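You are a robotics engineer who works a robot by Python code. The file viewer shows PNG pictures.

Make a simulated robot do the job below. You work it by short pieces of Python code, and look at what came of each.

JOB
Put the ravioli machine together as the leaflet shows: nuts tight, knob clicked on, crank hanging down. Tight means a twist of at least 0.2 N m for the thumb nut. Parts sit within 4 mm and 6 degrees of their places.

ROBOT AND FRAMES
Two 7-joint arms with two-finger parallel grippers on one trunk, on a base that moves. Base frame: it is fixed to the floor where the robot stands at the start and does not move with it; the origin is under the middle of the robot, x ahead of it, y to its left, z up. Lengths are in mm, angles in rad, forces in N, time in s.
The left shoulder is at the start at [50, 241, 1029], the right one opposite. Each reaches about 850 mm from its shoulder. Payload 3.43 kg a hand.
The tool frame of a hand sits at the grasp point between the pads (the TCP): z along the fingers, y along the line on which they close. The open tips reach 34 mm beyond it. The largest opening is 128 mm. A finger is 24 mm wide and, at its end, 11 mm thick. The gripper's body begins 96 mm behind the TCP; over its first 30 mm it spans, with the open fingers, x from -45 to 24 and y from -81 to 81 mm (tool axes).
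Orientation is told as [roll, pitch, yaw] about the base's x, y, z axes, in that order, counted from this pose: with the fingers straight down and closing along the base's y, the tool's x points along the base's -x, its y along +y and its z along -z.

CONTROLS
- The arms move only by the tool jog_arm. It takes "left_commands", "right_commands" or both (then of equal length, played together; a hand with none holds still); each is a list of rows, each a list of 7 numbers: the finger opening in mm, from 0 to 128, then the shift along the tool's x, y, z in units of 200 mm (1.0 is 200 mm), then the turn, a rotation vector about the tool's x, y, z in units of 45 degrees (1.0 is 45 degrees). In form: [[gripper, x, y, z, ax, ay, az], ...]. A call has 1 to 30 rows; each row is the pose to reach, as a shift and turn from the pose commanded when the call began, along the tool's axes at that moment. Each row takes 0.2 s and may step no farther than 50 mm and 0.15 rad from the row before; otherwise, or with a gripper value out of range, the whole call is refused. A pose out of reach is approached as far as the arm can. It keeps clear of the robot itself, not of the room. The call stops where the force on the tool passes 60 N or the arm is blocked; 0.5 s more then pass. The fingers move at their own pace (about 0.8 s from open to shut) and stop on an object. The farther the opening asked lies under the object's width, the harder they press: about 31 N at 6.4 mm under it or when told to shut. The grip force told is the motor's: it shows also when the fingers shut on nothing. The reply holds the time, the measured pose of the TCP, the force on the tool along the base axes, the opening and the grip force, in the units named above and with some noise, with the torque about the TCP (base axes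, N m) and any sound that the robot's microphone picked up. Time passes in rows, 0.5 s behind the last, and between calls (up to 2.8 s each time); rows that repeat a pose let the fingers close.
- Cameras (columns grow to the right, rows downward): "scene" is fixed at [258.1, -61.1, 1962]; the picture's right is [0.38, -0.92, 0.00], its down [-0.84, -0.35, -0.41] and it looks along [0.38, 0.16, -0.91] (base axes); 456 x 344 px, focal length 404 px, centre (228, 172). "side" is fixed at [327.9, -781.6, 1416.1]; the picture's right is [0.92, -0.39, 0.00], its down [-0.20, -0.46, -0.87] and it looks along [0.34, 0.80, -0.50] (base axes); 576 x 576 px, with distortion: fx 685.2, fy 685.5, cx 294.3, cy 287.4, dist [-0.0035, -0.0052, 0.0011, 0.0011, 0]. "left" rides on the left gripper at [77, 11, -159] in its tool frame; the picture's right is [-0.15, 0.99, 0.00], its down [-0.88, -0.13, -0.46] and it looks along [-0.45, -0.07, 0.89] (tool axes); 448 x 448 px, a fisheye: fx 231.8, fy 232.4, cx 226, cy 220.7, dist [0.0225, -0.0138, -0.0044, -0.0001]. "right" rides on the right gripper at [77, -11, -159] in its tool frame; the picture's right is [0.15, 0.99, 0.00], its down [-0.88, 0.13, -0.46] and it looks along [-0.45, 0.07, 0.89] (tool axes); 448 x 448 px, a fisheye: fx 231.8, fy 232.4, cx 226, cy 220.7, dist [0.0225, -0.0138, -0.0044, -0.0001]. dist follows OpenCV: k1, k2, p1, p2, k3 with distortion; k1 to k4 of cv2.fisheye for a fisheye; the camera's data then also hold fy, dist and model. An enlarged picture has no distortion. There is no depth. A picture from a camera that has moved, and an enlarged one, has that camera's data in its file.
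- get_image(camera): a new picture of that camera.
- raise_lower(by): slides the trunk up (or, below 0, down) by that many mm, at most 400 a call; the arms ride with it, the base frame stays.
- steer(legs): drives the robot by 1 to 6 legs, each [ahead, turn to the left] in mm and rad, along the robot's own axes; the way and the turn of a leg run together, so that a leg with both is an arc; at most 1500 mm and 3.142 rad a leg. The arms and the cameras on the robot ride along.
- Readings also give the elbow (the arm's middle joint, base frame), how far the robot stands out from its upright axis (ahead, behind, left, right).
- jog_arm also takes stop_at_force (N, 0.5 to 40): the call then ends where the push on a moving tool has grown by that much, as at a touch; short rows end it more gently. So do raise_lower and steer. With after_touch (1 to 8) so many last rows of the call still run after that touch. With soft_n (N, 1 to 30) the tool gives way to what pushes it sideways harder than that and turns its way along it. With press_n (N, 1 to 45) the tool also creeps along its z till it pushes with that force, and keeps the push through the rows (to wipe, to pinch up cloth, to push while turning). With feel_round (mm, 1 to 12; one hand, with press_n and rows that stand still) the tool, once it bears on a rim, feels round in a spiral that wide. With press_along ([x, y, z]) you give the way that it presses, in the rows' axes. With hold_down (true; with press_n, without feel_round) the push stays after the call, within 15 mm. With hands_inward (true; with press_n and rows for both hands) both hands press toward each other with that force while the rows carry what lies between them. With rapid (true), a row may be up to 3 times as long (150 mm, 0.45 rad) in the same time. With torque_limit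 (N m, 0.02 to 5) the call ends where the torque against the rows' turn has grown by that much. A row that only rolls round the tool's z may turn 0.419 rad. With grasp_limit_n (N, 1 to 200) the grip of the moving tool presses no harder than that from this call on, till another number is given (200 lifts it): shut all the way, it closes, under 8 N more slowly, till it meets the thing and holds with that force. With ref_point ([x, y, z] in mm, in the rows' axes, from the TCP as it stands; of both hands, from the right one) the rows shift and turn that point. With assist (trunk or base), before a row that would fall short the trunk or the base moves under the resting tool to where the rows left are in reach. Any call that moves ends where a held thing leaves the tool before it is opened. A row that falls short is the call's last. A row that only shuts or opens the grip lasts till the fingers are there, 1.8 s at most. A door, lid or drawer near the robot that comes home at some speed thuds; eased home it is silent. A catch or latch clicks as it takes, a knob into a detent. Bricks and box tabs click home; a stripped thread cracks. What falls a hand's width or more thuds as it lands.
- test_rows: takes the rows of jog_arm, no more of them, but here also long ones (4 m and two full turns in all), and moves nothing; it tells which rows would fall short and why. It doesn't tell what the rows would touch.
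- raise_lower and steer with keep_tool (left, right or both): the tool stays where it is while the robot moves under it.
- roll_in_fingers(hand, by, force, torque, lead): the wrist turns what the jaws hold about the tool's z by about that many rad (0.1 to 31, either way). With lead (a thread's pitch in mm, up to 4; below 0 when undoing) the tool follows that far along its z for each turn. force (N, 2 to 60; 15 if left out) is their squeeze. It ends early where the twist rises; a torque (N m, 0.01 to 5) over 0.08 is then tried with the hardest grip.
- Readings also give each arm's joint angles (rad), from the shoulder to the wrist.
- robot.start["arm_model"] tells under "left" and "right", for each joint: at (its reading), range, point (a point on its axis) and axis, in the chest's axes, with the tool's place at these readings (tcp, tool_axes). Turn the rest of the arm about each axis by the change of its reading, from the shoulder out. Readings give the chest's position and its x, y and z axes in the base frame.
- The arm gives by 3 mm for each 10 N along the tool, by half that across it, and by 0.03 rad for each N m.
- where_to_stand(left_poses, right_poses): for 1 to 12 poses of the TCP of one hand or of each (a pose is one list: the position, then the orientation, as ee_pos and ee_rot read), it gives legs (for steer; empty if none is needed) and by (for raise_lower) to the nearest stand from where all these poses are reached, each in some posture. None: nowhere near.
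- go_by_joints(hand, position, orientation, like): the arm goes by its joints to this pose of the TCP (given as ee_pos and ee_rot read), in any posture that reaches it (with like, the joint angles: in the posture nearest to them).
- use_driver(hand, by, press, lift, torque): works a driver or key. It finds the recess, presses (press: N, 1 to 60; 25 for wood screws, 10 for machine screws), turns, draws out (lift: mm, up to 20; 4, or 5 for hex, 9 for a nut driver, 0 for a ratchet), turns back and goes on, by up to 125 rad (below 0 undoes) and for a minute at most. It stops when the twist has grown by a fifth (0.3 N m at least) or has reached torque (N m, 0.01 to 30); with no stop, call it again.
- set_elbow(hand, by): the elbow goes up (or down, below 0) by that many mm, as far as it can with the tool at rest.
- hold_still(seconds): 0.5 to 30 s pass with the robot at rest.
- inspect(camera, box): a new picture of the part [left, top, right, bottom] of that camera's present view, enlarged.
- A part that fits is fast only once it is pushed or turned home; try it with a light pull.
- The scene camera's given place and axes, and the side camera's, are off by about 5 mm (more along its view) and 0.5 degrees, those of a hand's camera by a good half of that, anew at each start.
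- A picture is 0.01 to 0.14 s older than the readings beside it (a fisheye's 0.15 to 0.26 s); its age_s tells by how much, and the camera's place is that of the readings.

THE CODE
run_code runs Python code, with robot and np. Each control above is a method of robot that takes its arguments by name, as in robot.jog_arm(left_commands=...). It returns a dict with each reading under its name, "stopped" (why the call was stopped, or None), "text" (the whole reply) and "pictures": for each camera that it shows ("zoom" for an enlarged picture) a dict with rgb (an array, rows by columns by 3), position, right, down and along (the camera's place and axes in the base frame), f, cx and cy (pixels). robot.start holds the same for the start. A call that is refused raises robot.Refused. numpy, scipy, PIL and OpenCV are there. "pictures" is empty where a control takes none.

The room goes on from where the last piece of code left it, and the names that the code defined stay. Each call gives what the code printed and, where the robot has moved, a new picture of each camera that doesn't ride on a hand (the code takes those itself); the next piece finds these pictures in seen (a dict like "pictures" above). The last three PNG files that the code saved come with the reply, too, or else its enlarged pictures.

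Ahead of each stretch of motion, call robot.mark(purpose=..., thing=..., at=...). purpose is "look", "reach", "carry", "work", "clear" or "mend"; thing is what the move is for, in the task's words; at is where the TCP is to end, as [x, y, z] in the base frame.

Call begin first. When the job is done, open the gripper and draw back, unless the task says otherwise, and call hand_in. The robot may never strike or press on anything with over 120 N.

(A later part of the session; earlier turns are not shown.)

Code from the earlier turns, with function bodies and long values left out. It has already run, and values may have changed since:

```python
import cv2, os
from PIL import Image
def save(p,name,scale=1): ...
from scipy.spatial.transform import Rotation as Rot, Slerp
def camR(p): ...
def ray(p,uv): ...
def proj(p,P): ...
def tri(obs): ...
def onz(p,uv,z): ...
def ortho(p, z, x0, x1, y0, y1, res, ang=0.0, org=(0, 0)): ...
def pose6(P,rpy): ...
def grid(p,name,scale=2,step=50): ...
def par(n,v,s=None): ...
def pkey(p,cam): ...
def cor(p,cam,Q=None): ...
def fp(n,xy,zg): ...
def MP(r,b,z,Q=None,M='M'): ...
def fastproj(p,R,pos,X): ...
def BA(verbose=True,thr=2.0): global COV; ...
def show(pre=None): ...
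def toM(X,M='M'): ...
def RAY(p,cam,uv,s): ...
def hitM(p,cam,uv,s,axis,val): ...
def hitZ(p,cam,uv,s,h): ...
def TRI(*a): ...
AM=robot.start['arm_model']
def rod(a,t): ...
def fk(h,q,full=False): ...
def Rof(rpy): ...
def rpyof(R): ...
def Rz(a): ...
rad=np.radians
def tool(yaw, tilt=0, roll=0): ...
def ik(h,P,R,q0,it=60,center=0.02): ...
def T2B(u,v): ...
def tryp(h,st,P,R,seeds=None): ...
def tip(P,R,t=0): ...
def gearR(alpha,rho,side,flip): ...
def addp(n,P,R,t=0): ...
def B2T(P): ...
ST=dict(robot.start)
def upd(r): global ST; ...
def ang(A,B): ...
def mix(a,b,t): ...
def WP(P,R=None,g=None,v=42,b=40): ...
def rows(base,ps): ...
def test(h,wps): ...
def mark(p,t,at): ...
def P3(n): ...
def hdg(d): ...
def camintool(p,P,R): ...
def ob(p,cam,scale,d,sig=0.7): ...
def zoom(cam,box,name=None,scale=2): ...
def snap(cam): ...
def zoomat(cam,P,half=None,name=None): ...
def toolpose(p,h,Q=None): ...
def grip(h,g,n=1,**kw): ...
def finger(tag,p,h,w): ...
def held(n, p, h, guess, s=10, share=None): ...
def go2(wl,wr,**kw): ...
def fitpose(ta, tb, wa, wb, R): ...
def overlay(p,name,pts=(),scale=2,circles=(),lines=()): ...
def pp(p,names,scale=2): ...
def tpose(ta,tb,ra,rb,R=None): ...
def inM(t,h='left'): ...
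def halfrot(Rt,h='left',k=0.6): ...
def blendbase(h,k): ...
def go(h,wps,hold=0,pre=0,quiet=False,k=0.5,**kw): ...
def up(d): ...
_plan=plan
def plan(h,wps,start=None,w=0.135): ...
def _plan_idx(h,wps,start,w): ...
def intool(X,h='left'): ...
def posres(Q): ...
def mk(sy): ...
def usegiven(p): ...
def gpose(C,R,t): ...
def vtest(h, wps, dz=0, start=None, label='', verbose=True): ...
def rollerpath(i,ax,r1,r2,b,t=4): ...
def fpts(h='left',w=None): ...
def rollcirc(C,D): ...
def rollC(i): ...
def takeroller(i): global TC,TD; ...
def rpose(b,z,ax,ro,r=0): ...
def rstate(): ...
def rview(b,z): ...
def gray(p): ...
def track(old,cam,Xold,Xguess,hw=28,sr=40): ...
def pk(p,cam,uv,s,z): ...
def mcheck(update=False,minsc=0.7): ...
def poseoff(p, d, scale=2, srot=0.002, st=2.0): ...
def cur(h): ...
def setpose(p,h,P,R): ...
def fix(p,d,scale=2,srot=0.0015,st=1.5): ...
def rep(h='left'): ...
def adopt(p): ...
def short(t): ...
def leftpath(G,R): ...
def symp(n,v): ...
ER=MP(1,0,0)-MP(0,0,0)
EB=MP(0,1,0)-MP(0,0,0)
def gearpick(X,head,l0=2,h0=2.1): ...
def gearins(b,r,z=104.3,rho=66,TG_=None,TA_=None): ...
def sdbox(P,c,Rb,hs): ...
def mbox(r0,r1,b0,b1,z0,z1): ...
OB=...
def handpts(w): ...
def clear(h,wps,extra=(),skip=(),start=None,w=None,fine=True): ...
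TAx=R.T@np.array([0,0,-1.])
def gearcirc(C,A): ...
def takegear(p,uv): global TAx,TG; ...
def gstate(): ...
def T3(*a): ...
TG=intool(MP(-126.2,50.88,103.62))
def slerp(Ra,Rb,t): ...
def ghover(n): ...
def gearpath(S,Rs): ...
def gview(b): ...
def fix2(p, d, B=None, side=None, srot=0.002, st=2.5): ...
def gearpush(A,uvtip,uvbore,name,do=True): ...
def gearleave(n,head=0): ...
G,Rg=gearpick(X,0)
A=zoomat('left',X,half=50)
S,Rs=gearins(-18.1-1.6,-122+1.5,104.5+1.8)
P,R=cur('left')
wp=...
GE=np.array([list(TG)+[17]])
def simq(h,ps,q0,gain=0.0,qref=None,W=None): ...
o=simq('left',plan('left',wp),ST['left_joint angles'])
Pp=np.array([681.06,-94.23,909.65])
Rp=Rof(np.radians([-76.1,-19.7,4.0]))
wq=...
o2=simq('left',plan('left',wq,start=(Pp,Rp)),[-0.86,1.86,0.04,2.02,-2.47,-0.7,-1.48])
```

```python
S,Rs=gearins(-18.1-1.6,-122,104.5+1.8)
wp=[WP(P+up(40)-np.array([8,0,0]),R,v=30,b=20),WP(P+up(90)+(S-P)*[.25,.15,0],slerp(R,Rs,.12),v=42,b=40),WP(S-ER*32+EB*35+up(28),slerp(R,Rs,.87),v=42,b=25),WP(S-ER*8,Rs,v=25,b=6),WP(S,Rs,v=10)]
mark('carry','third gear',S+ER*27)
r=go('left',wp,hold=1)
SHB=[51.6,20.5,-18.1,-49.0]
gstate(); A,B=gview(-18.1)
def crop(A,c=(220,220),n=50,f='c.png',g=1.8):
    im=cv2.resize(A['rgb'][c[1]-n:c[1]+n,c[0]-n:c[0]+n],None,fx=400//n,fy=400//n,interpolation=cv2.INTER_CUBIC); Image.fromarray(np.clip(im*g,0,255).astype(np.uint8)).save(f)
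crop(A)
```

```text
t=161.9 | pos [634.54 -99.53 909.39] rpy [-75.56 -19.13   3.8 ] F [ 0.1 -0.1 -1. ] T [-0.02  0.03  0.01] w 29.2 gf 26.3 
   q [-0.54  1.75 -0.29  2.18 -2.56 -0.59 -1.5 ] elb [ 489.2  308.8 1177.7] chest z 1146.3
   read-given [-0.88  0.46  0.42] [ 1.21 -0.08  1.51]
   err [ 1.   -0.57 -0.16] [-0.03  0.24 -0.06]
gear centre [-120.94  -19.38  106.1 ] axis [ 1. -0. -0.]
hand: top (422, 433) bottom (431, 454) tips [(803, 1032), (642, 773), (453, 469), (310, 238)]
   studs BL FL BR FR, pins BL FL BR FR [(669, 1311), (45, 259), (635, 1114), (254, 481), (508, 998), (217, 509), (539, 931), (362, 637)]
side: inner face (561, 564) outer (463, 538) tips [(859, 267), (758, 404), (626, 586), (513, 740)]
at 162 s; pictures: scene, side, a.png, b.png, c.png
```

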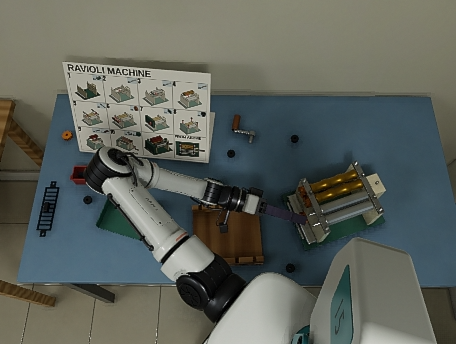

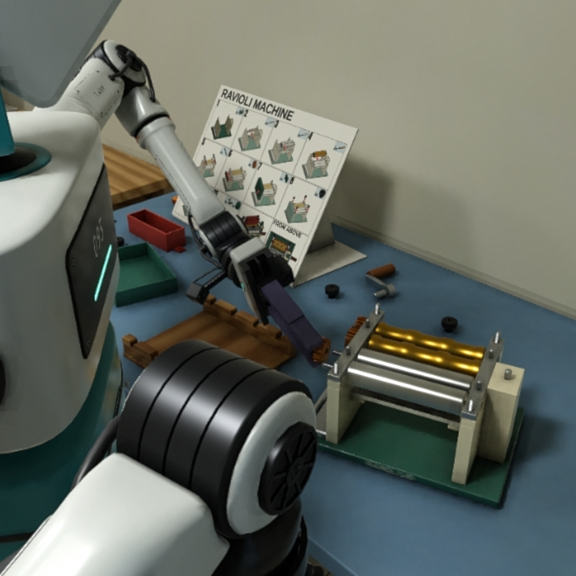

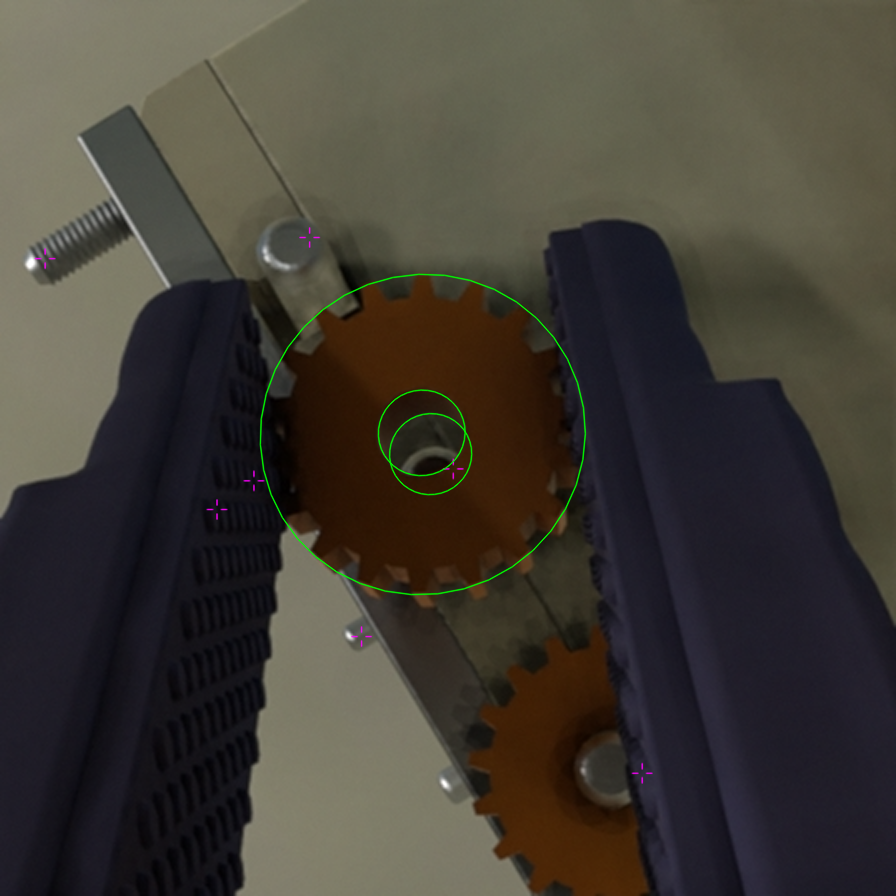

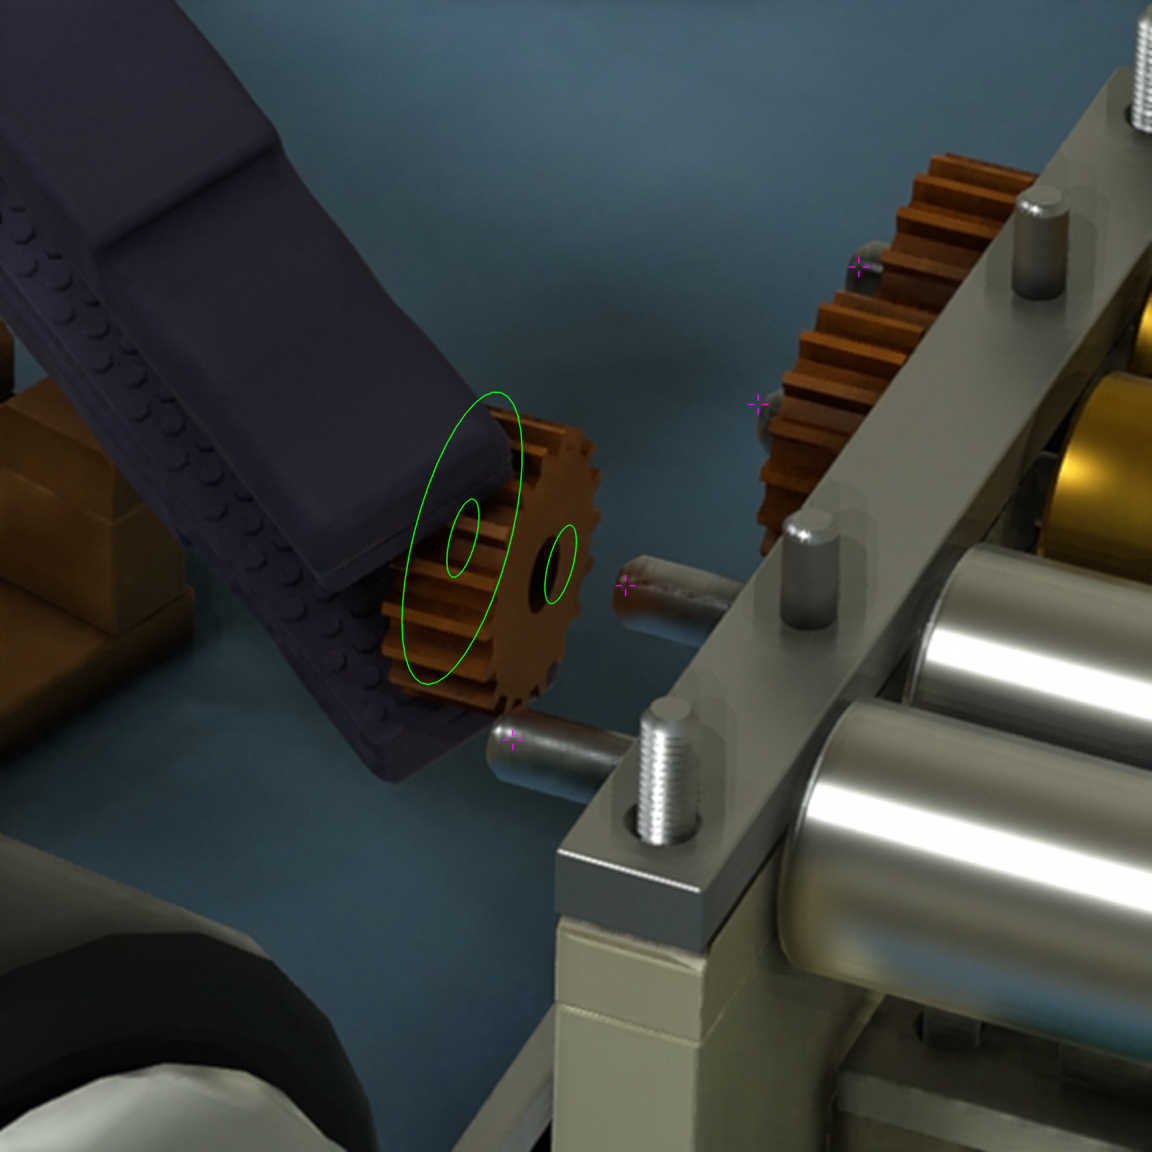

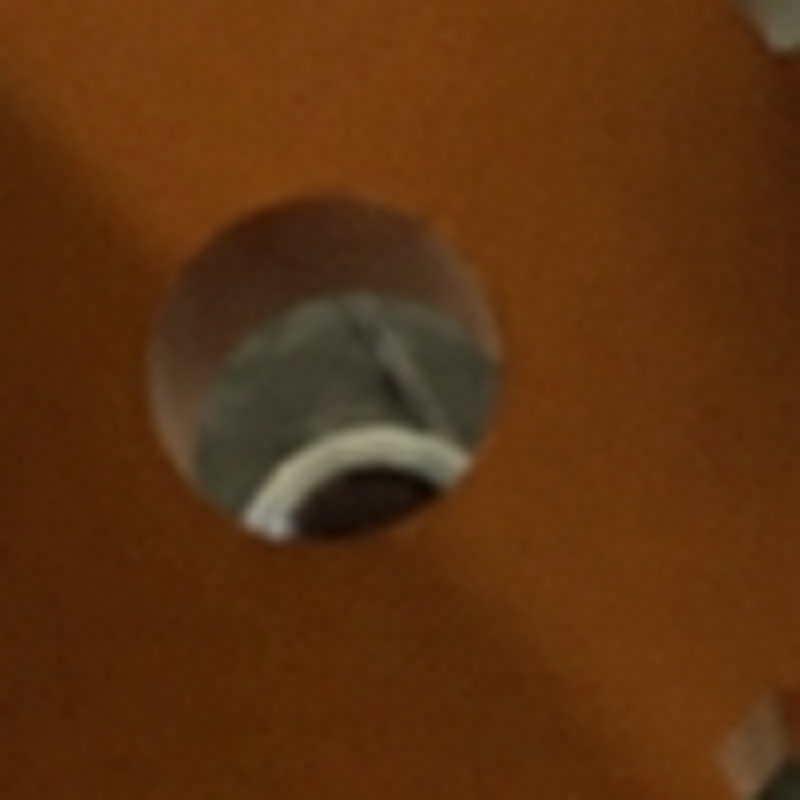

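```python
fix2(A,[(MP(-108.1,-18.1,104.5),(434.5,481)),('studFL',(35,268)),(MP(81.1,-34.4,131),(352,638)),(MP(-109.4,-49,104.4),(287,247))],B,[(TG+TAx*5.75,(544,574))])
gstate(); print('tip4',toM(T3((A,'left',(287,247),2),(B,'side',(501,742),2))))
gearpush(A,(434.5,481),(421.3,431.3),'third gear')
A,B=gview(-18.1)
```

```text
pose fixed by (M) [-2.3   0.53 -2.55] rot [-2.01 -0.81  1.3 ] res [-0.94 -1.75 -3.32  1.13  0.12  1.34  4.06 -0.92 -0.82  0.96]
gear centre [-123.21  -18.8   103.61] axis [ 1.  0. -0.]
  tri res ([0.2853671711559113, 0.2853671711559294],)
tip4 [-109.09  -49.47  104.63]
tip [-108.1   -17.88  104.51] bore [-128.96  -18.95  103.57] C [-123.21  -18.8   103.61]
t=164.5 | pos [ 652.65 -119.97  909.46] rpy [-75.57 -19.57   3.85] F [-0.5  0.9  1. ] T [ 0.02 -0.02  0.  ] w 29.2 gf 26.6 
   q [-0.94  1.82  0.12  2.14 -2.42 -0.58 -1.59] elb [ 519.2  293.3 1178.6] chest z 1149.6
   > stopped in row 9 (left hand): the force on the tool changed by as much as was asked; the commanded pose now lies on the row's line, as far along as the tool got
   read-given [-1.3  -0.47  1.89] [-0.05  0.97 -0.18]
   err [-1.38 -0.74  1.68] [ 0.13 -0.4  -0.03]
stopped in row 9 (left hand): the force on the tool changed by as much as was asked; the commanded pose now lies on the row's line, as far along as the tool got
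gear centre [-93.6  -19.24 106.25] axis [ 1. -0.  0.]
hand: top (431, 460) bottom (440, 481) tips [(847, 1083), (661, 788), (444, 443), (279, 183)]
   studs BL FL BR FR, pins BL FL BR FR [(695, 1395), (-10, 219), (654, 1156), (243, 481), (511, 1042), (183, 497), (550, 960), (359, 646)]
side: inner face (677, 601) outer (577, 575) tips [(739, 243), (638, 381), (506, 562), (393, 716)]
at 164 s; pictures: scene, side, a.png, b.png
```

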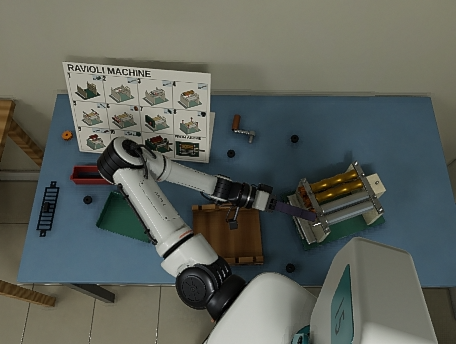

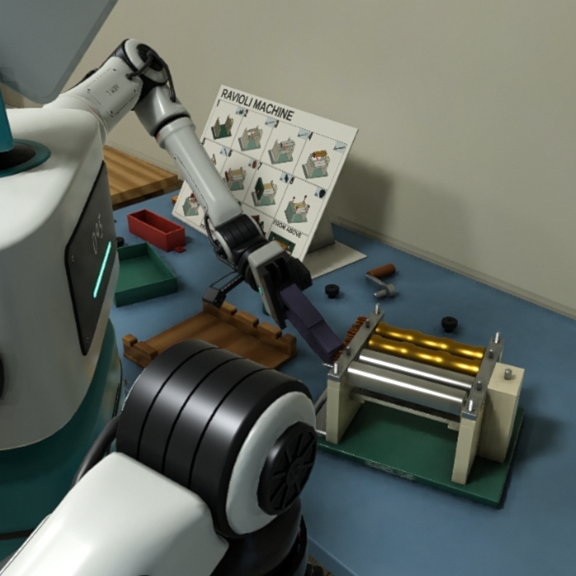

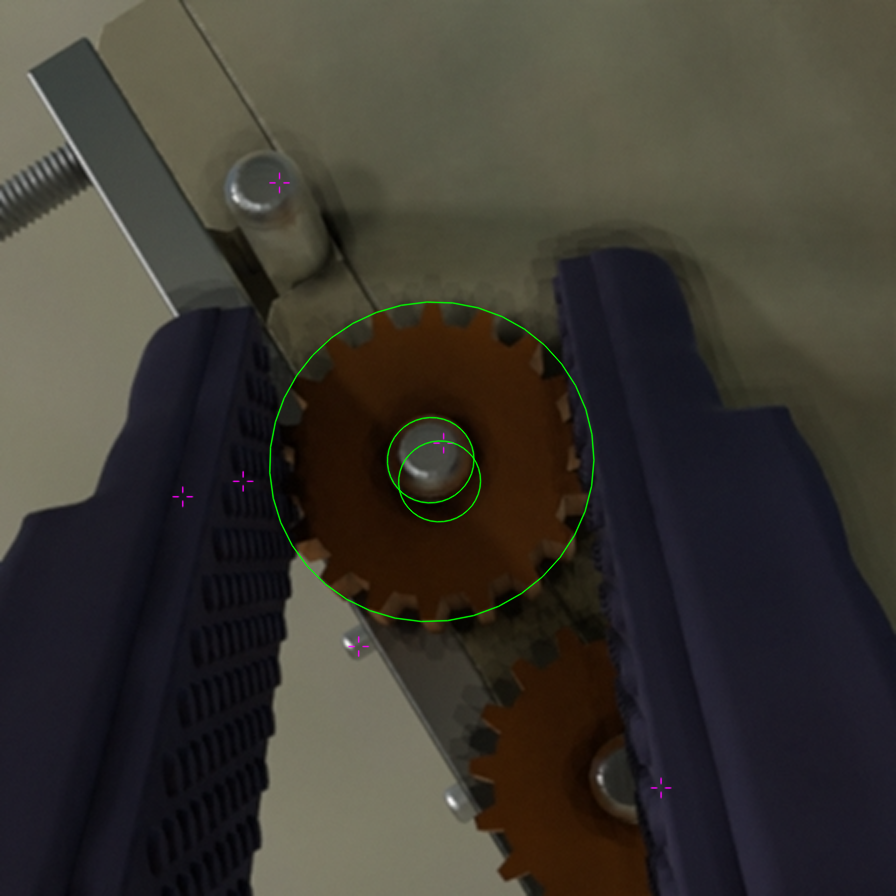

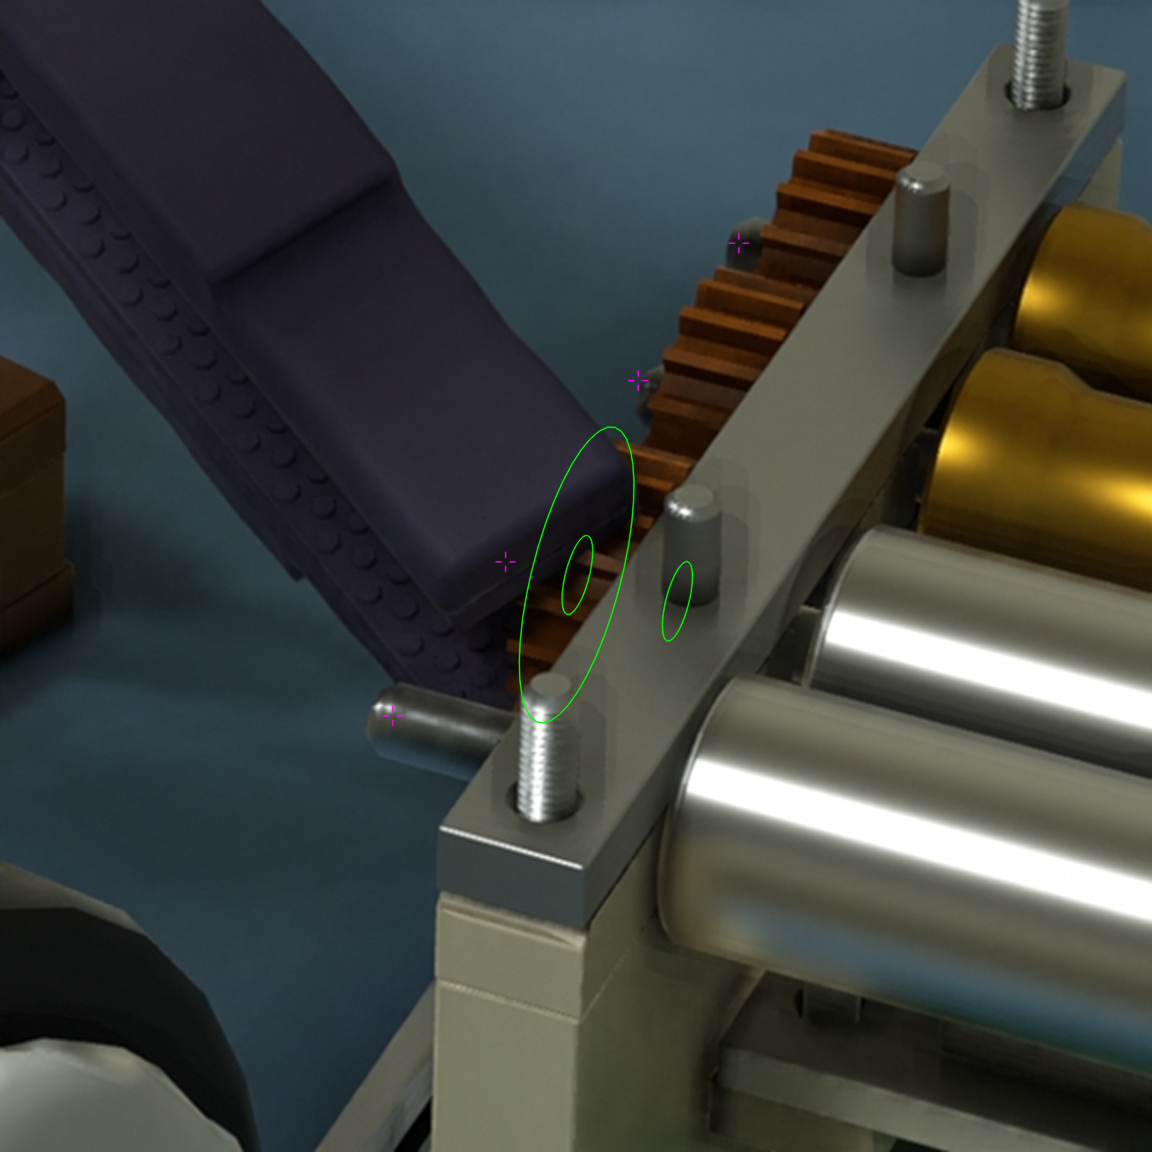

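```python
OB['gears']=mbox(-101,-89,-35,68,88,121)
RG=np.array(AM['left']['range'])
def chk(h,wps,start=None,q0=None,show=False,label=''):
    ps=plan(h,wps,start=start) if start is None else _plan(h,wps,start,0.135)
    o=simq(h,ps,ST[h+'_joint angles'] if q0 is None else q0); rg=np.array(AM[h]['range'])
    Q=np.array([q for q,_ in o]); m=np.minimum(Q-rg[:,0],rg[:,1]-Q).min(0)
    c=np.array(ST['chest position']); Rb=np.array(ST['chest axes']).T
    err=max(np.linalg.norm(Rb@fk(h,q)[0]+c-p[0]) for (q,_),p in zip(o,ps))
    cl={}
    for q,pts in o:
        W=np.vstack([np.linspace(pts[1],pts[3],6),np.linspace(pts[3],pts[5],8)])
        for n,b in OB.items(): cl[n]=min(cl.get(n,1e9),round(float(sdbox(W,*b).min())-62))
    print(label,len(ps),'rows; joint margins',m,'err %.1f'%err,'max dq %.2f'%abs(np.diff(Q,axis=0)).max(),'q_end',Q[-1],'elb',o[-1][1][3].round(),'links',{n:v for n,v in cl.items() if v<50})
    if show:
        for q,pts in o[::3]: print('   ',q,pts[3].round(),pts[5].round())
    return Q[-1]
P,R=cur('left')
for head in (45,55,65):
    G,Rg=gearpick(P3('gear4'),head); f=np.array([np.cos(rad(head)),np.sin(rad(head)),0]); Rm=tool(200,-35)
    wp=[WP(P-ER*24,R,g=36,v=14,b=8),WP(P-ER*50+EB*35+up(32),slerp(R,Rm,.13),g=44,v=30,b=30),WP([670,230,950],slerp(R,Rm,.8),v=45,b=80),WP([590,500,930],slerp(Rm,Rg,.8),v=45,b=60),WP(G+up(55)-f*25,Rg,v=42,b=25),WP(G+up(20),Rg,g=44,v=25)]
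    clear('left',wp+[WP(G,Rg)]); qe=chk('left',wp+[WP(G,Rg)],label=str(head))
```

```text
clearance {'leaflet': (-3.3, 0.92, (6, 28, 28)), 'frame': (11.2, 0.0, (-6, 19, 28)), 'shafts': (4.5, 0.0, (-6, 19, 28)), 'rack': (23.0, 0.0, (16, 68, -104)), 'table': (5.3, 0.99, (-6, 28, 28)), 'gears': (-0.8, 0.0, (-6, 19, 28))}
45 32 rows; joint margins [0.29 0.   0.88 0.35 0.   0.95 0.  ] err 88.7 max dq 0.27 q_end [ 0.4   1.67 -1.69  0.59 -2.86 -0.6  -3.  ] elb [ 447.  327. 1158.] links {}
  clearance {'leaflet': (-5.3, 0.92, (-6, 28, 28)), 'frame': (11.1, 0.0, (-6, 19, 28)), 'shafts': (4.5, 0.0, (-6, 19, 28)), 'rack': (23.0, 0.0, (16, 68, -104)), 'table': (5.3, 0.99, (-6, 28, 28)), 'gears': (-0.9, 0.0, (-6, 19, 28))}
55 32 rows; joint margins [0.29 0.   1.06 0.35 0.   0.95 0.  ] err 90.7 max dq 0.24 q_end [-0.19  1.74 -1.23  0.74 -2.86 -0.43 -3.  ] elb [ 464.  320. 1180.] links {}
  clearance {'leaflet': (-11.2, 0.99, (-4, 31, -55)), 'frame': (11.0, 0.0, (-6, 19, 28)), 'shafts': (4.5, 0.0, (-6, 19, 28)), 'rack': (23.0, 0.0, (16, 68, -104)), 'table': (5.3, 0.99, (-6, 28, 28)), 'gears': (-1.0, 0.0, (-6, 19, 28))}
65 32 rows; joint margins [0.29 0.   1.16 0.35 0.   0.95 0.  ] err 92.5 max dq 0.23 q_end [-0.71  1.82 -0.93  0.81 -2.86 -0.35 -3.  ] elb [ 497.  305. 1188.] links {}
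at 164 s; pictures: none, as the robot has not moved
```

```python
print(OB['leaflet'],OB['hopper'],OB['cover'],OB['rack'],OB['small'])
Z1=zoomat('scene',np.array([640,620,820.]),half=45,name='a.png')
Z2=zoomat('side',np.array([600,600,820.]),half=60,name='b.png')
print(proj(cor(Z1,'scene'),P3('gear4'))*2.5)
```

```text
(array([757.32, 425.12, 933.18]), array([[ 0.28,  0.48, -0.83],
       [-0.96,  0.14, -0.24],
       [ 0.  ,  0.87,  0.5 ]]), array([210.79, 150.03,   3.  ])) (array([566.  , 505.  , 818.46]), array([[ 0.93, -0.37,  0.  ],
       [ 0.37,  0.93,  0.  ],
       [ 0.  ,  0.  ,  1.  ]]), array([23, 88, 20])) (array([486.  , 349.  , 813.46]), array([[ 0.99, -0.1 ,  0.  ],
       [ 0.1 ,  0.99,  0.  ],
       [ 0.  ,  0.  ,  1.  ]]), array([57, 83, 16])) (array([545.7 ,  58.07, 816.46]), array([[ 0.91, -0.42,  0.  ],
       [ 0.42,  0.91,  0.  ],
       [ 0.  ,  0.  ,  1.  ]]), array([90, 98, 19])) (array([800.  , 140.  , 809.46]), array([[1., 0., 0.],
       [0., 1., 0.],
       [0., 0., 1.]]), array([140,  25,  11]))
[453.49 313.94]
at 164 s; pictures: a.png, b.png
```

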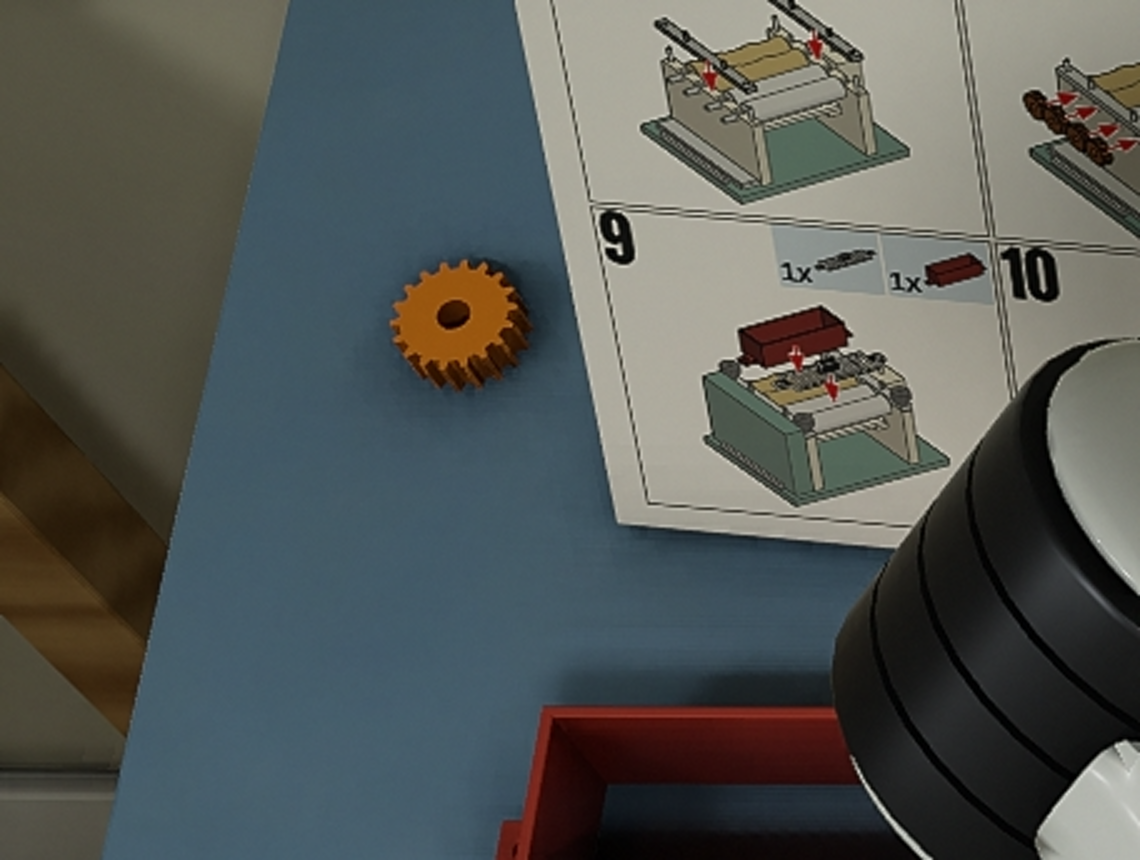

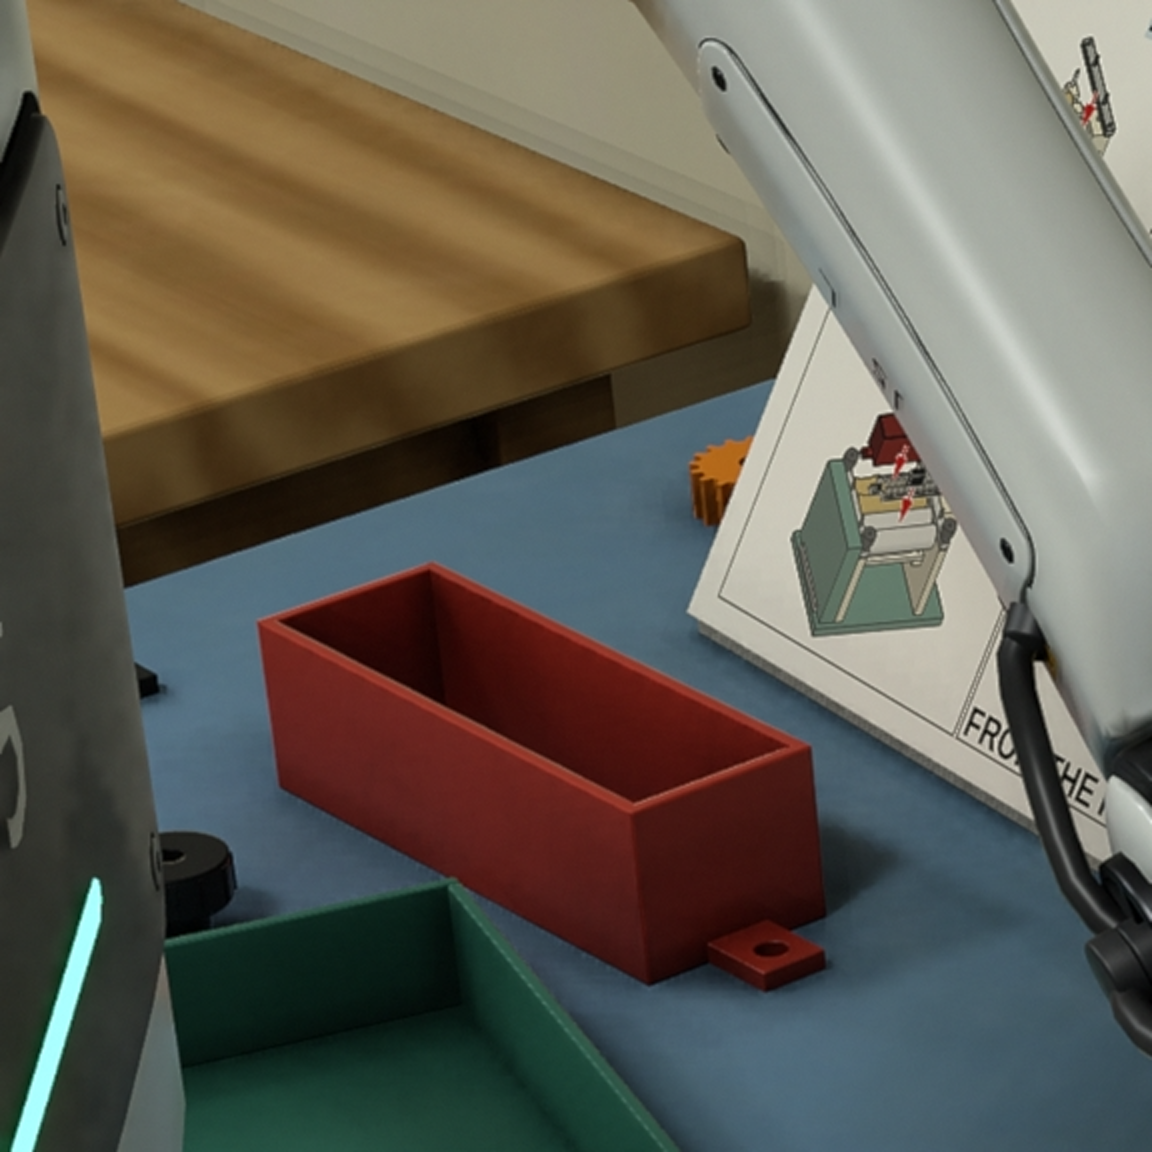

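```python
SHD=np.array(ST['chest position'])+np.array(ST['chest axes']).T@np.array(AM['left']['point'][1]); print(SHD)
p_,r_,pts_,_=fk('left',np.zeros(7),True); WT=r_.T@(pts_[5]-p_); print('wrist in tool',WT)
for al in (35,40,45):
  for head in (20,30,35,40,45):
    AL=al; G,Rg=gearpick(P3('gear4'),head)
    hp=handpts(41); d=min((sdbox(G-Rg[:,2]*s+hp[:,:3]@Rg.T,*OB['leaflet'])-hp[:,3]).min() for s in (0,10,20,30,45,60))
    d2=min((sdbox(G-Rg[:,2]*s+hp[:,:3]@Rg.T,*OB['hopper'])-hp[:,3]).min() for s in (0,10,20,30,45,60))
    print(al,head,'leaflet %.1f hopper %.0f reach %.0f'%(d,d2,np.linalg.norm(G+Rg@WT-SHD)))
AL=35
```

```text
[ 359.02   29.14 1149.58]
wrist in tool [   0.09   -0.14 -236.  ]
35 20 leaflet 14.0 hopper 68 reach 626
35 30 leaflet 8.4 hopper 62 reach 607
35 35 leaflet 6.2 hopper 61 reach 599
35 40 leaflet 3.3 hopper 62 reach 592
35 45 leaflet 0.4 hopper 63 reach 586
40 20 leaflet 14.5 hopper 57 reach 618
40 30 leaflet 7.9 hopper 51 reach 597
40 35 leaflet 4.8 hopper 50 reach 587
40 40 leaflet 2.5 hopper 50 reach 579
40 45 leaflet -1.0 hopper 51 reach 572
45 20 leaflet 15.4 hopper 48 reach 612
45 30 leaflet 7.8 hopper 39 reach 588
45 35 leaflet 3.9 hopper 38 reach 577
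45 40 leaflet 0.7 hopper 38 reach 568
45 45 leaflet -1.6 hopper 39 reach 560
at 164 s; pictures: none, as the robot has not moved
```

```python
AL=40; head=30; G,Rg=gearpick(P3('gear4'),head); f=np.array([np.cos(rad(head)),np.sin(rad(head)),0])
P,R=cur('left'); CAND={}
for yaw,tl,X1,fr in [(180,-20,(640,120,940),.85),(170,-15,(620,130,935),.85),(160,-20,(620,100,935),.9),(180,-10,(600,150,930),.8),(150,-15,(620,120,935),.9)]:
    Rm=tool(yaw,tl)
    wp=[WP(P-ER*24,R,g=36,v=14,b=8),WP(P-ER*50+EB*30+up(30),slerp(R,Rm,.15),g=41,v=30,b=30),WP(X1,slerp(R,Rm,fr),v=45,b=80),WP([550,400,920],tool(195,-20),v=45,b=80),WP(G-Rg[:,2]*85+np.array([-8,8,0]),Rg,v=42,b=25),WP(G-Rg[:,2]*22,Rg,g=41,v=25)]
    clear('left',wp+[WP(G,Rg)],skip=('frame','shafts','gears')); qe=chk('left',wp+[WP(G,Rg)],label=str((yaw,tl))); CAND[yaw,tl]=wp,qe
```

```text
clearance {'leaflet': (7.9, 0.99, (-4, 30, -30)), 'rack': (23.0, 0.0, (16, 68, -104)), 'table': (5.3, 0.99, (-6, 26, 28))}
(180, -20) 37 rows; joint margins [0.29 0.   0.05 0.   0.36 0.96 1.25] err 142.3 max dq 0.32 q_end [ 1.53  1.76 -2.51  0.57  0.01  0.61 -1.05] elb [ 406.  336. 1135.] links {}
  clearance {'leaflet': (7.9, 0.99, (-4, 30, -30)), 'rack': (23.0, 0.0, (16, 68, -104)), 'table': (5.3, 0.99, (-6, 26, 28))}
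(170, -15) 36 rows; joint margins [0.29 0.   0.07 0.   0.36 1.08 1.26] err 122.0 max dq 0.31 q_end [ 1.61  1.78 -2.5   0.57 -0.14  0.61 -1.  ] elb [ 400.  337. 1131.] links {}
  clearance {'leaflet': (7.9, 0.99, (-4, 30, -30)), 'rack': (23.0, 0.0, (16, 68, -104)), 'table': (5.3, 0.99, (-6, 26, 28))}
(160, -20) 37 rows; joint margins [0.29 0.   0.07 0.   0.36 1.15 1.3 ] err 130.9 max dq 0.31 q_end [ 1.6   1.78 -2.5   0.57 -0.11  0.61 -1.01] elb [ 401.  337. 1132.] links {}
  clearance {'leaflet': (7.9, 0.99, (-4, 30, -30)), 'rack': (23.0, 0.0, (16, 68, -104)), 'table': (5.3, 0.99, (-6, 26, 28))}
(180, -10) 35 rows; joint margins [0.29 0.   0.14 0.09 0.   0.65 0.  ] err 261.8 max dq 0.53 q_end [ 1.76  1.72 -2.41  0.12 -2.59 -1.36 -3.  ] elb [ 435.  329. 1121.] links {}
  clearance {'leaflet': (7.9, 0.99, (-4, 30, -30)), 'rack': (23.0, 0.0, (16, 68, -104)), 'table': (5.3, 0.99, (-6, 26, 28))}
(150, -15) 37 rows; joint margins [0.29 0.   0.1  0.   0.36 1.25 1.32] err 90.6 max dq 0.31 q_end [ 1.73  1.82 -2.46  0.57 -0.34  0.62 -0.93] elb [ 393.  337. 1124.] links {}
at 164 s; pictures: none, as the robot has not moved
```

```python
wp,qe=CAND[170,-15]
chk('left',wp+[WP(G,Rg)],show=True); r=test('left',wp+[WP(G,Rg)])
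wp,qe=CAND[150,-15]; r=test('left',wp+[WP(G,Rg)])
```

```text
36 rows; joint margins [0.29 0.   0.07 0.   0.36 1.08 1.26] err 122.0 max dq 0.31 q_end [ 1.61  1.78 -2.5   0.57 -0.14  0.61 -1.  ] elb [ 400.  337. 1131.] links {}
    [-0.86  1.79  0.03  2.15 -2.46 -0.57 -1.58] [ 512.  298. 1179.] [613. 112. 965.]
    [-0.28  1.86 -0.66  2.28 -2.15 -0.66 -1.69] [ 484.  305. 1219.] [566. 141. 980.]
    [-0.17  2.   -0.93  2.43 -1.77 -0.8  -1.74] [ 475.  295. 1260.] [517. 152. 999.]
    [-0.13  2.11 -1.09  2.51 -1.5  -0.91 -1.67] [ 469.  283. 1290.] [ 485.  162. 1016.]
    [-0.08  2.28 -1.18  2.51 -1.27 -0.91 -1.45] [ 455.  259. 1336.] [ 484.  187. 1045.]
    [ 0.01  2.51 -1.19  2.51 -1.05 -0.74 -1.12] [ 423.  216. 1390.] [ 497.  201. 1099.]
    [ 0.13  2.57 -1.15  2.51 -0.8  -0.42 -0.89] [ 392.  212. 1399.] [ 507.  198. 1121.]
    [ 0.23  2.57 -1.21  2.51 -0.59 -0.08 -0.76] [ 366.  220. 1394.] [ 500.  205. 1126.]
    [ 0.43  2.57 -1.48  2.24 -0.54  0.22 -0.69] [ 317.  237. 1377.] [ 481.  304. 1134.]
    [ 0.57  2.45 -1.64  1.84 -0.45  0.39 -0.67] [ 305.  270. 1338.] [ 468.  416. 1131.]
    [ 0.87  2.25 -1.79  1.38 -0.4   0.46 -0.78] [ 302.  313. 1262.] [ 461.  512. 1102.]
    [ 1.22  1.98 -2.02  0.88 -0.31  0.54 -0.9 ] [ 348.  338. 1179.] [ 484.  576. 1055.]
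36 rows: left hand would fall short: row 9, 10, 11, 12, 13, 14, 15, 16, 17, 18, 19, 20, 21, 22, 23, 24, 25, 26, 27, 28, 29, 30 (row 9: joint 4 at its end (1 is at the shoulder); short by 23.0 mm and 0.262 rad; another posture of the arm reaches the last pose; with assist the robot looks for a place from which the rows are in reach)
37 rows: left hand would fall short: row 8, 9, 10, 11, 12, 13, 14, 15, 16, 17, 18, 19, 20, 21, 22 (row 8: joint 4 at its end (1 is at the shoulder); short by 11.0 mm and 0.14 rad; another posture of the arm reaches the last pose; with assist the robot looks for a place from which the rows are in reach)
at 164 s; pictures: scene, side
```

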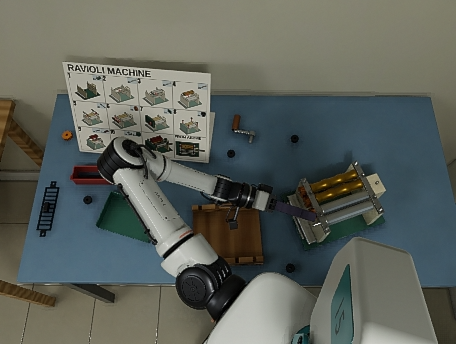

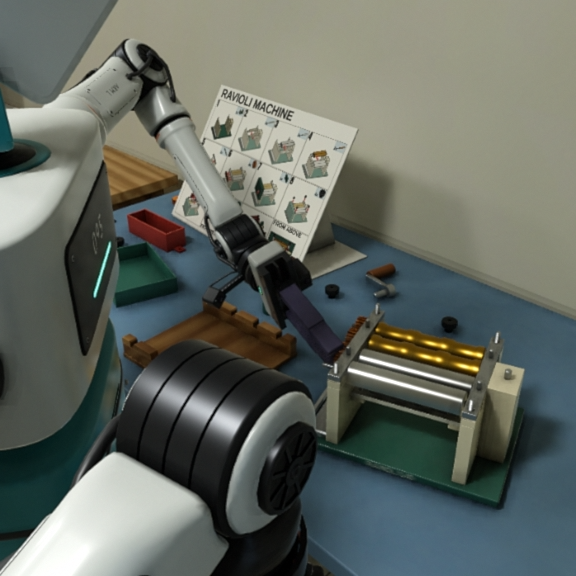

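```python
def wrist(P,R): return P-236*R[:,2]
def wseg(a,b,n=3,g=None,v=45):
    # a,b: (wrist,R); gives n waypoints, wrist moving straight
    out=[]
    for t in np.linspace(0,1,n+1)[1:]:
        R=slerp(a[1],b[1],t); out.append(WP(np.array(a[0])*(1-t)+np.array(b[0])*t+236*R[:,2],R,g=g,v=v,b=200))
    return out
def g4path(P,R,W1,R1,W2,R2):
    a=(wrist(P-ER*42+EB*12+up(12),R),R)
    return [WP(P-ER*24,R,g=36,v=14,b=8),WP(a[0]+236*R[:,2],R,g=41,v=30,b=20)]+wseg(a,(W1,R1),4)+wseg((W1,R1),(W2,R2),2)+[WP(G-Rg[:,2]*85+np.array([-8,8,0]),Rg,v=42,b=25),WP(G-Rg[:,2]*22,Rg,g=41,v=25)]
for key in [((570,250,1130),(150,-15),(520,450,1130),(190,-25)),((570,250,1130),(170,-15),(520,450,1130),(195,-25)),((580,230,1130),(130,-15),(520,450,1130),(185,-25)),((560,300,1130),(140,-20),(510,480,1120),(190,-30))]:
    wp=g4path(P,R,key[0],tool(*key[1]),key[2],tool(*key[3]))
    clear('left',wp+[WP(G,Rg)],skip=()); qe=chk('left',wp+[WP(G,Rg)],label=str(key)); CAND[key]=wp,qe; r=test('left',wp+[WP(G,Rg)])
```

```text
clearance {'leaflet': (7.9, 0.99, (-4, 30, -30)), 'frame': (11.1, 0.0, (-6, 19, 28)), 'shafts': (4.5, 0.0, (-6, 19, 28)), 'rack': (23.0, 0.0, (16, 68, -104)), 'table': (5.3, 0.99, (-6, 26, 28)), 'gears': (-0.9, 0.0, (-6, 19, 28))}
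((570, 250, 1130), (150, -15), (520, 450, 1130), (190, -25)) 36 rows; joint margins [0.29 0.   0.81 0.23 0.35 1.23 1.22] err 29.3 max dq 0.31 q_end [-0.2   1.62 -1.52  0.57 -2.17 -0.71  1.78] elb [ 453.  325. 1146.] links {}
36 rows: left hand would fall short: row 24 (row 24: joint 3, 5 at its end (1 is at the shoulder); short by 31.0 mm and 4.381 rad; another posture of the arm reaches the last pose; with assist the robot looks for a place from which the rows are in reach)
  clearance {'leaflet': (7.9, 0.99, (-4, 30, -30)), 'frame': (11.1, 0.0, (-6, 19, 28)), 'shafts': (4.5, 0.0, (-6, 19, 28)), 'rack': (23.0, 0.0, (16, 68, -104)), 'table': (5.3, 0.99, (-6, 26, 28)), 'gears': (-0.9, 0.0, (-6, 19, 28))}
((570, 250, 1130), (170, -15), (520, 450, 1130), (195, -25)) 37 rows; joint margins [0.29 0.13 0.1  0.22 0.35 1.26 1.42] err 0.0 max dq 0.30 q_end [ 1.71  1.81 -2.47  0.57 -0.31  0.62 -0.94] elb [ 393.  337. 1125.] links {}
37 rows: left hand would fall short: row 23 (row 23: joint 6, 7 at its end (1 is at the shoulder); short by 29.0 mm and 3.927 rad; another posture of the arm reaches the last pose; with assist the robot looks for a place from which the rows are in reach)
  clearance {'leaflet': (7.9, 0.99, (-4, 30, -30)), 'frame': (11.0, 0.0, (-6, 19, 28)), 'shafts': (4.5, 0.0, (-6, 19, 28)), 'rack': (23.0, 0.0, (16, 68, -104)), 'table': (5.3, 0.99, (-6, 26, 28)), 'gears': (-1.0, 0.0, (-6, 19, 28))}
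((580, 230, 1130), (130, -15), (520, 450, 1130), (185, -25)) 36 rows; joint margins [0.29 0.   0.78 0.22 0.35 1.25 1.22] err 29.1 max dq 0.31 q_end [-0.13  1.62 -1.58  0.57 -2.18 -0.71  1.79] elb [ 452.  326. 1146.] links {}
36 rows: left hand would fall short: row 25 (row 25: joint 3, 5 at its end (1 is at the shoulder); short by 33.0 mm and 4.66 rad; another posture of the arm reaches the last pose; with assist the robot looks for a place from which the rows are in reach)
  clearance {'leaflet': (7.9, 0.99, (-4, 30, -30)), 'frame': (11.1, 0.0, (-6, 19, 28)), 'shafts': (4.5, 0.0, (-6, 19, 28)), 'rack': (23.0, 0.0, (16, 68, -104)), 'table': (5.3, 0.99, (-6, 26, 28)), 'gears': (-0.9, 0.0, (-6, 19, 28))}
((560, 300, 1130), (140, -20), (510, 480, 1120), (190, -30)) 35 rows; joint margins [0.29 0.   0.88 0.28 0.35 1.14 1.23] err 17.7 max dq 0.31 q_end [-0.41  1.63 -1.35  0.57 -2.12 -0.72  1.77] elb [ 455.  325. 1146.] links {}
35 rows: left hand would fall short: row 26 (row 26: the arm is stretched; short by 33.0 mm and 4.852 rad; another posture of the arm reaches the last pose; with assist the robot looks for a place from which the rows are in reach)
at 164 s; pictures: scene, side
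```

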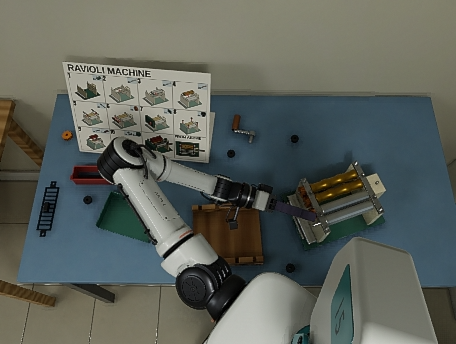

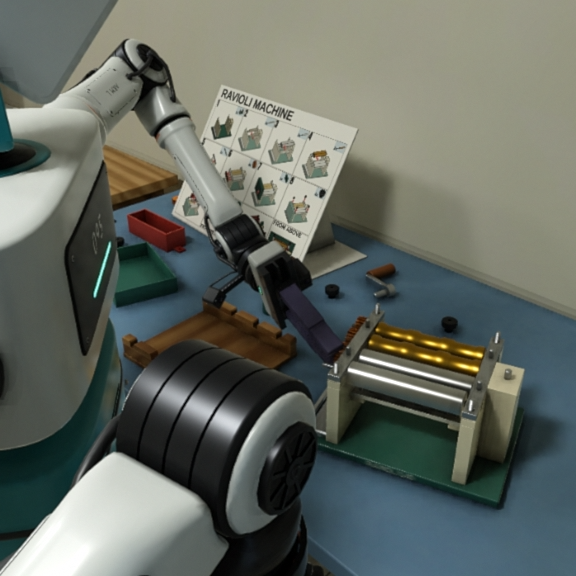

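```python
_rows0=rows
def rows(base,ps):
    out=np.array(_rows0(base,ps),float); prev=np.zeros(3)
    for r_ in out:
        v=r_[4:7]*np.pi/4; n=np.linalg.norm(v)
        if n>1e-6:
            c=[v,v*(n-2*np.pi)/n,v*(n+2*np.pi)/n]; v=min(c,key=lambda x:np.linalg.norm(x-prev))
        prev=v; r_[4:7]=v/(np.pi/4)
    return out.tolist()
for key in [k for k in CAND if len(k)==4]:
    wp,qe=CAND[key]; print(key); r=test('left',wp+[WP(G,Rg)])
chk('left',CAND[((570,250,1130),(170,-15),(520,450,1130),(195,-25))][0]+[WP(G,Rg)],show=True)
```

```text
((570, 250, 1130), (150, -15), (520, 450, 1130), (190, -25))
36 rows: every row is in reach
((570, 250, 1130), (170, -15), (520, 450, 1130), (195, -25))
37 rows: every row is in reach
((580, 230, 1130), (130, -15), (520, 450, 1130), (185, -25))
36 rows: every row is in reach
((560, 300, 1130), (140, -20), (510, 480, 1120), (190, -30))
35 rows: every row is in reach
 37 rows; joint margins [0.29 0.13 0.1  0.22 0.35 1.26 1.42] err 0.0 max dq 0.30 q_end [ 1.71  1.81 -2.47  0.57 -0.31  0.62 -0.94] elb [ 393.  337. 1125.] links {}
    [-0.86  1.79  0.03  2.15 -2.46 -0.57 -1.58] [ 512.  298. 1179.] [613. 112. 965.]
    [-0.34  1.89 -0.58  2.18 -2.3  -0.73 -1.56] [ 491.  300. 1225.] [595. 158. 982.]
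    [-0.21  1.98 -0.72  2.21 -1.96 -0.75 -1.46] [ 483.  294. 1254.] [ 589.  172. 1001.]
    [-0.13  2.08 -0.82  2.25 -1.66 -0.72 -1.31] [ 473.  285. 1284.] [ 581.  183. 1023.]
    [-0.09  2.18 -0.88  2.27 -1.4  -0.65 -1.11] [ 464.  272. 1313.] [ 577.  195. 1045.]
    [-0.06  2.29 -0.93  2.29 -1.2  -0.52 -0.89] [ 455.  255. 1341.] [ 572.  205. 1068.]
    [-0.02  2.38 -0.97  2.29 -1.08 -0.31 -0.62] [ 441.  241. 1362.] [ 570.  217. 1091.]
    [ 0.08  2.43 -1.02  2.28 -0.98 -0.   -0.4 ] [ 416.  238. 1373.] [ 569.  229. 1114.]
    [ 0.23  2.43 -1.15  2.18 -0.83  0.31 -0.31] [ 383.  248. 1368.] [ 563.  272. 1129.]
    [ 0.53  2.35 -1.43  1.85 -0.72  0.46 -0.46] [ 333.  283. 1327.] [ 536.  385. 1130.]
    [ 0.81  2.25 -1.66  1.47 -0.61  0.52 -0.6 ] [ 311.  311. 1271.] [ 499.  487. 1116.]
    [ 1.21  2.08 -1.93  0.99 -0.49  0.56 -0.79] [ 320.  335. 1190.] [ 468.  569. 1075.]
    [ 1.71  1.81 -2.47  0.57 -0.31  0.62 -0.94] [ 393.  337. 1125.] [ 516.  589. 1016.]
at 164 s; pictures: scene, side
```

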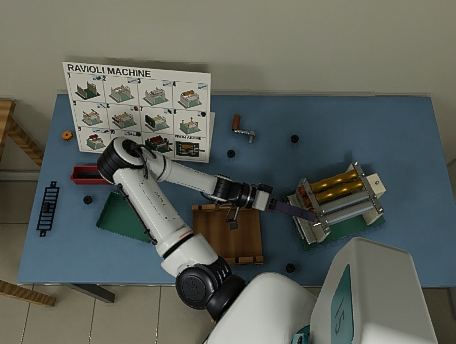

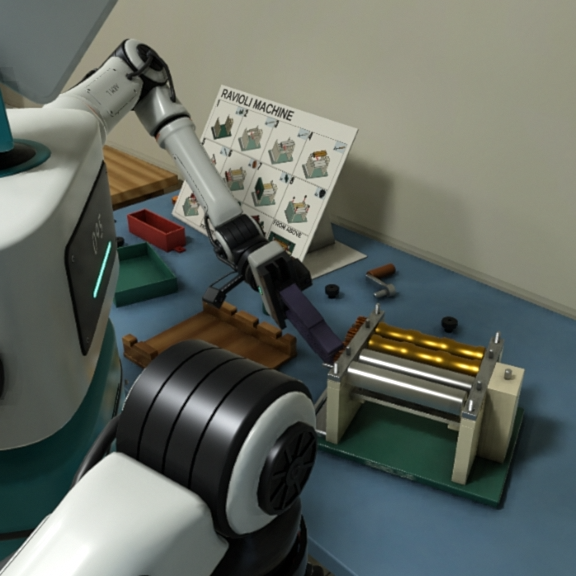

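```python
wp=CAND[((570,250,1130),(170,-15),(520,450,1130),(195,-25))][0][:-2]+[WP(G-Rg[:,2]*100+np.array([-8,8,0]),Rg,v=42,b=20),WP(G-Rg[:,2]*62+np.array([-1,3,0]),Rg,g=41,v=25)]
chk('left',wp+[WP(G,Rg)]); clear('left',wp); r=test('left',wp+[WP(G,Rg)])
if 'short' not in r['text']:
    mark('clear','third gear',wp[0]['P']); grip('left',36)
    mark('reach','fourth gear',G)
    r=go('left',wp,hold=1)
    X=P3('gear4'); A=zoomat('left',X,half=70); LE=[np.array([627,607,803.])*(1-t)+np.array([770,647,1063.])*t for t in np.linspace(0,.6,12)]
    overlay(A,'a.png',pts=[X],circles=[(X,[0,0,1],4.35),(X,[0,0,1],16.25)],lines=[LE]); print('pred',proj(cor(A,'left'),X)*2)
    B=zoomat('side',MP(-100,0,104),half=48,name='b.png')
```

```text
37 rows; joint margins [0.29 0.13 0.1  0.22 0.35 1.26 1.42] err 0.0 max dq 0.30 q_end [ 1.72  1.81 -2.47  0.57 -0.32  0.62 -0.94] elb [ 393.  337. 1125.] links {}
  clearance {'leaflet': (17.5, 0.99, (-6, 26, 28)), 'frame': (11.1, 0.0, (-6, 19, 28)), 'shafts': (4.5, 0.0, (-6, 19, 28)), 'rack': (23.0, 0.0, (16, 68, -104)), 'gears': (-0.9, 0.0, (-6, 19, 28))}
37 rows: every row is in reach
t=165.2 | pos [ 652.65 -119.97  909.58] rpy [-75.58 -19.58   3.85] F [-1.   0.3 -1. ] T [-0.01 -0.02  0.01] w 36.0 gf 0.0 
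   q [-0.93  1.82  0.12  2.14 -2.42 -0.58 -1.59] elb [ 519.2  293.3 1178.6] chest z 1149.7
   read-given [-1.3  -0.47  1.85] [ 0.05  1.23 -0.19]
t=173.3 | pos [614.03 647.06 883.  ] rpy [  -0.25   39.87 -150.51] F [-0.5 -0.8  0.1] T [ 0.03  0.   -0.01] w 41.1 gf 0.0 
   q [ 1.24  2.02 -1.96  0.93 -0.47  0.55 -0.8 ] elb [ 337.9  336.  1181.8] chest z 1149.6
   read-given [-1.07 -1.92  1.  ] [ 1.27 -3.1   0.93]
   err [ 2.12 -0.59  0.4 ] [ 0.1   0.21 -0.35]
pred [447.99 472.47]
at 173 s; pictures: scene, side, a.png, b.png
```

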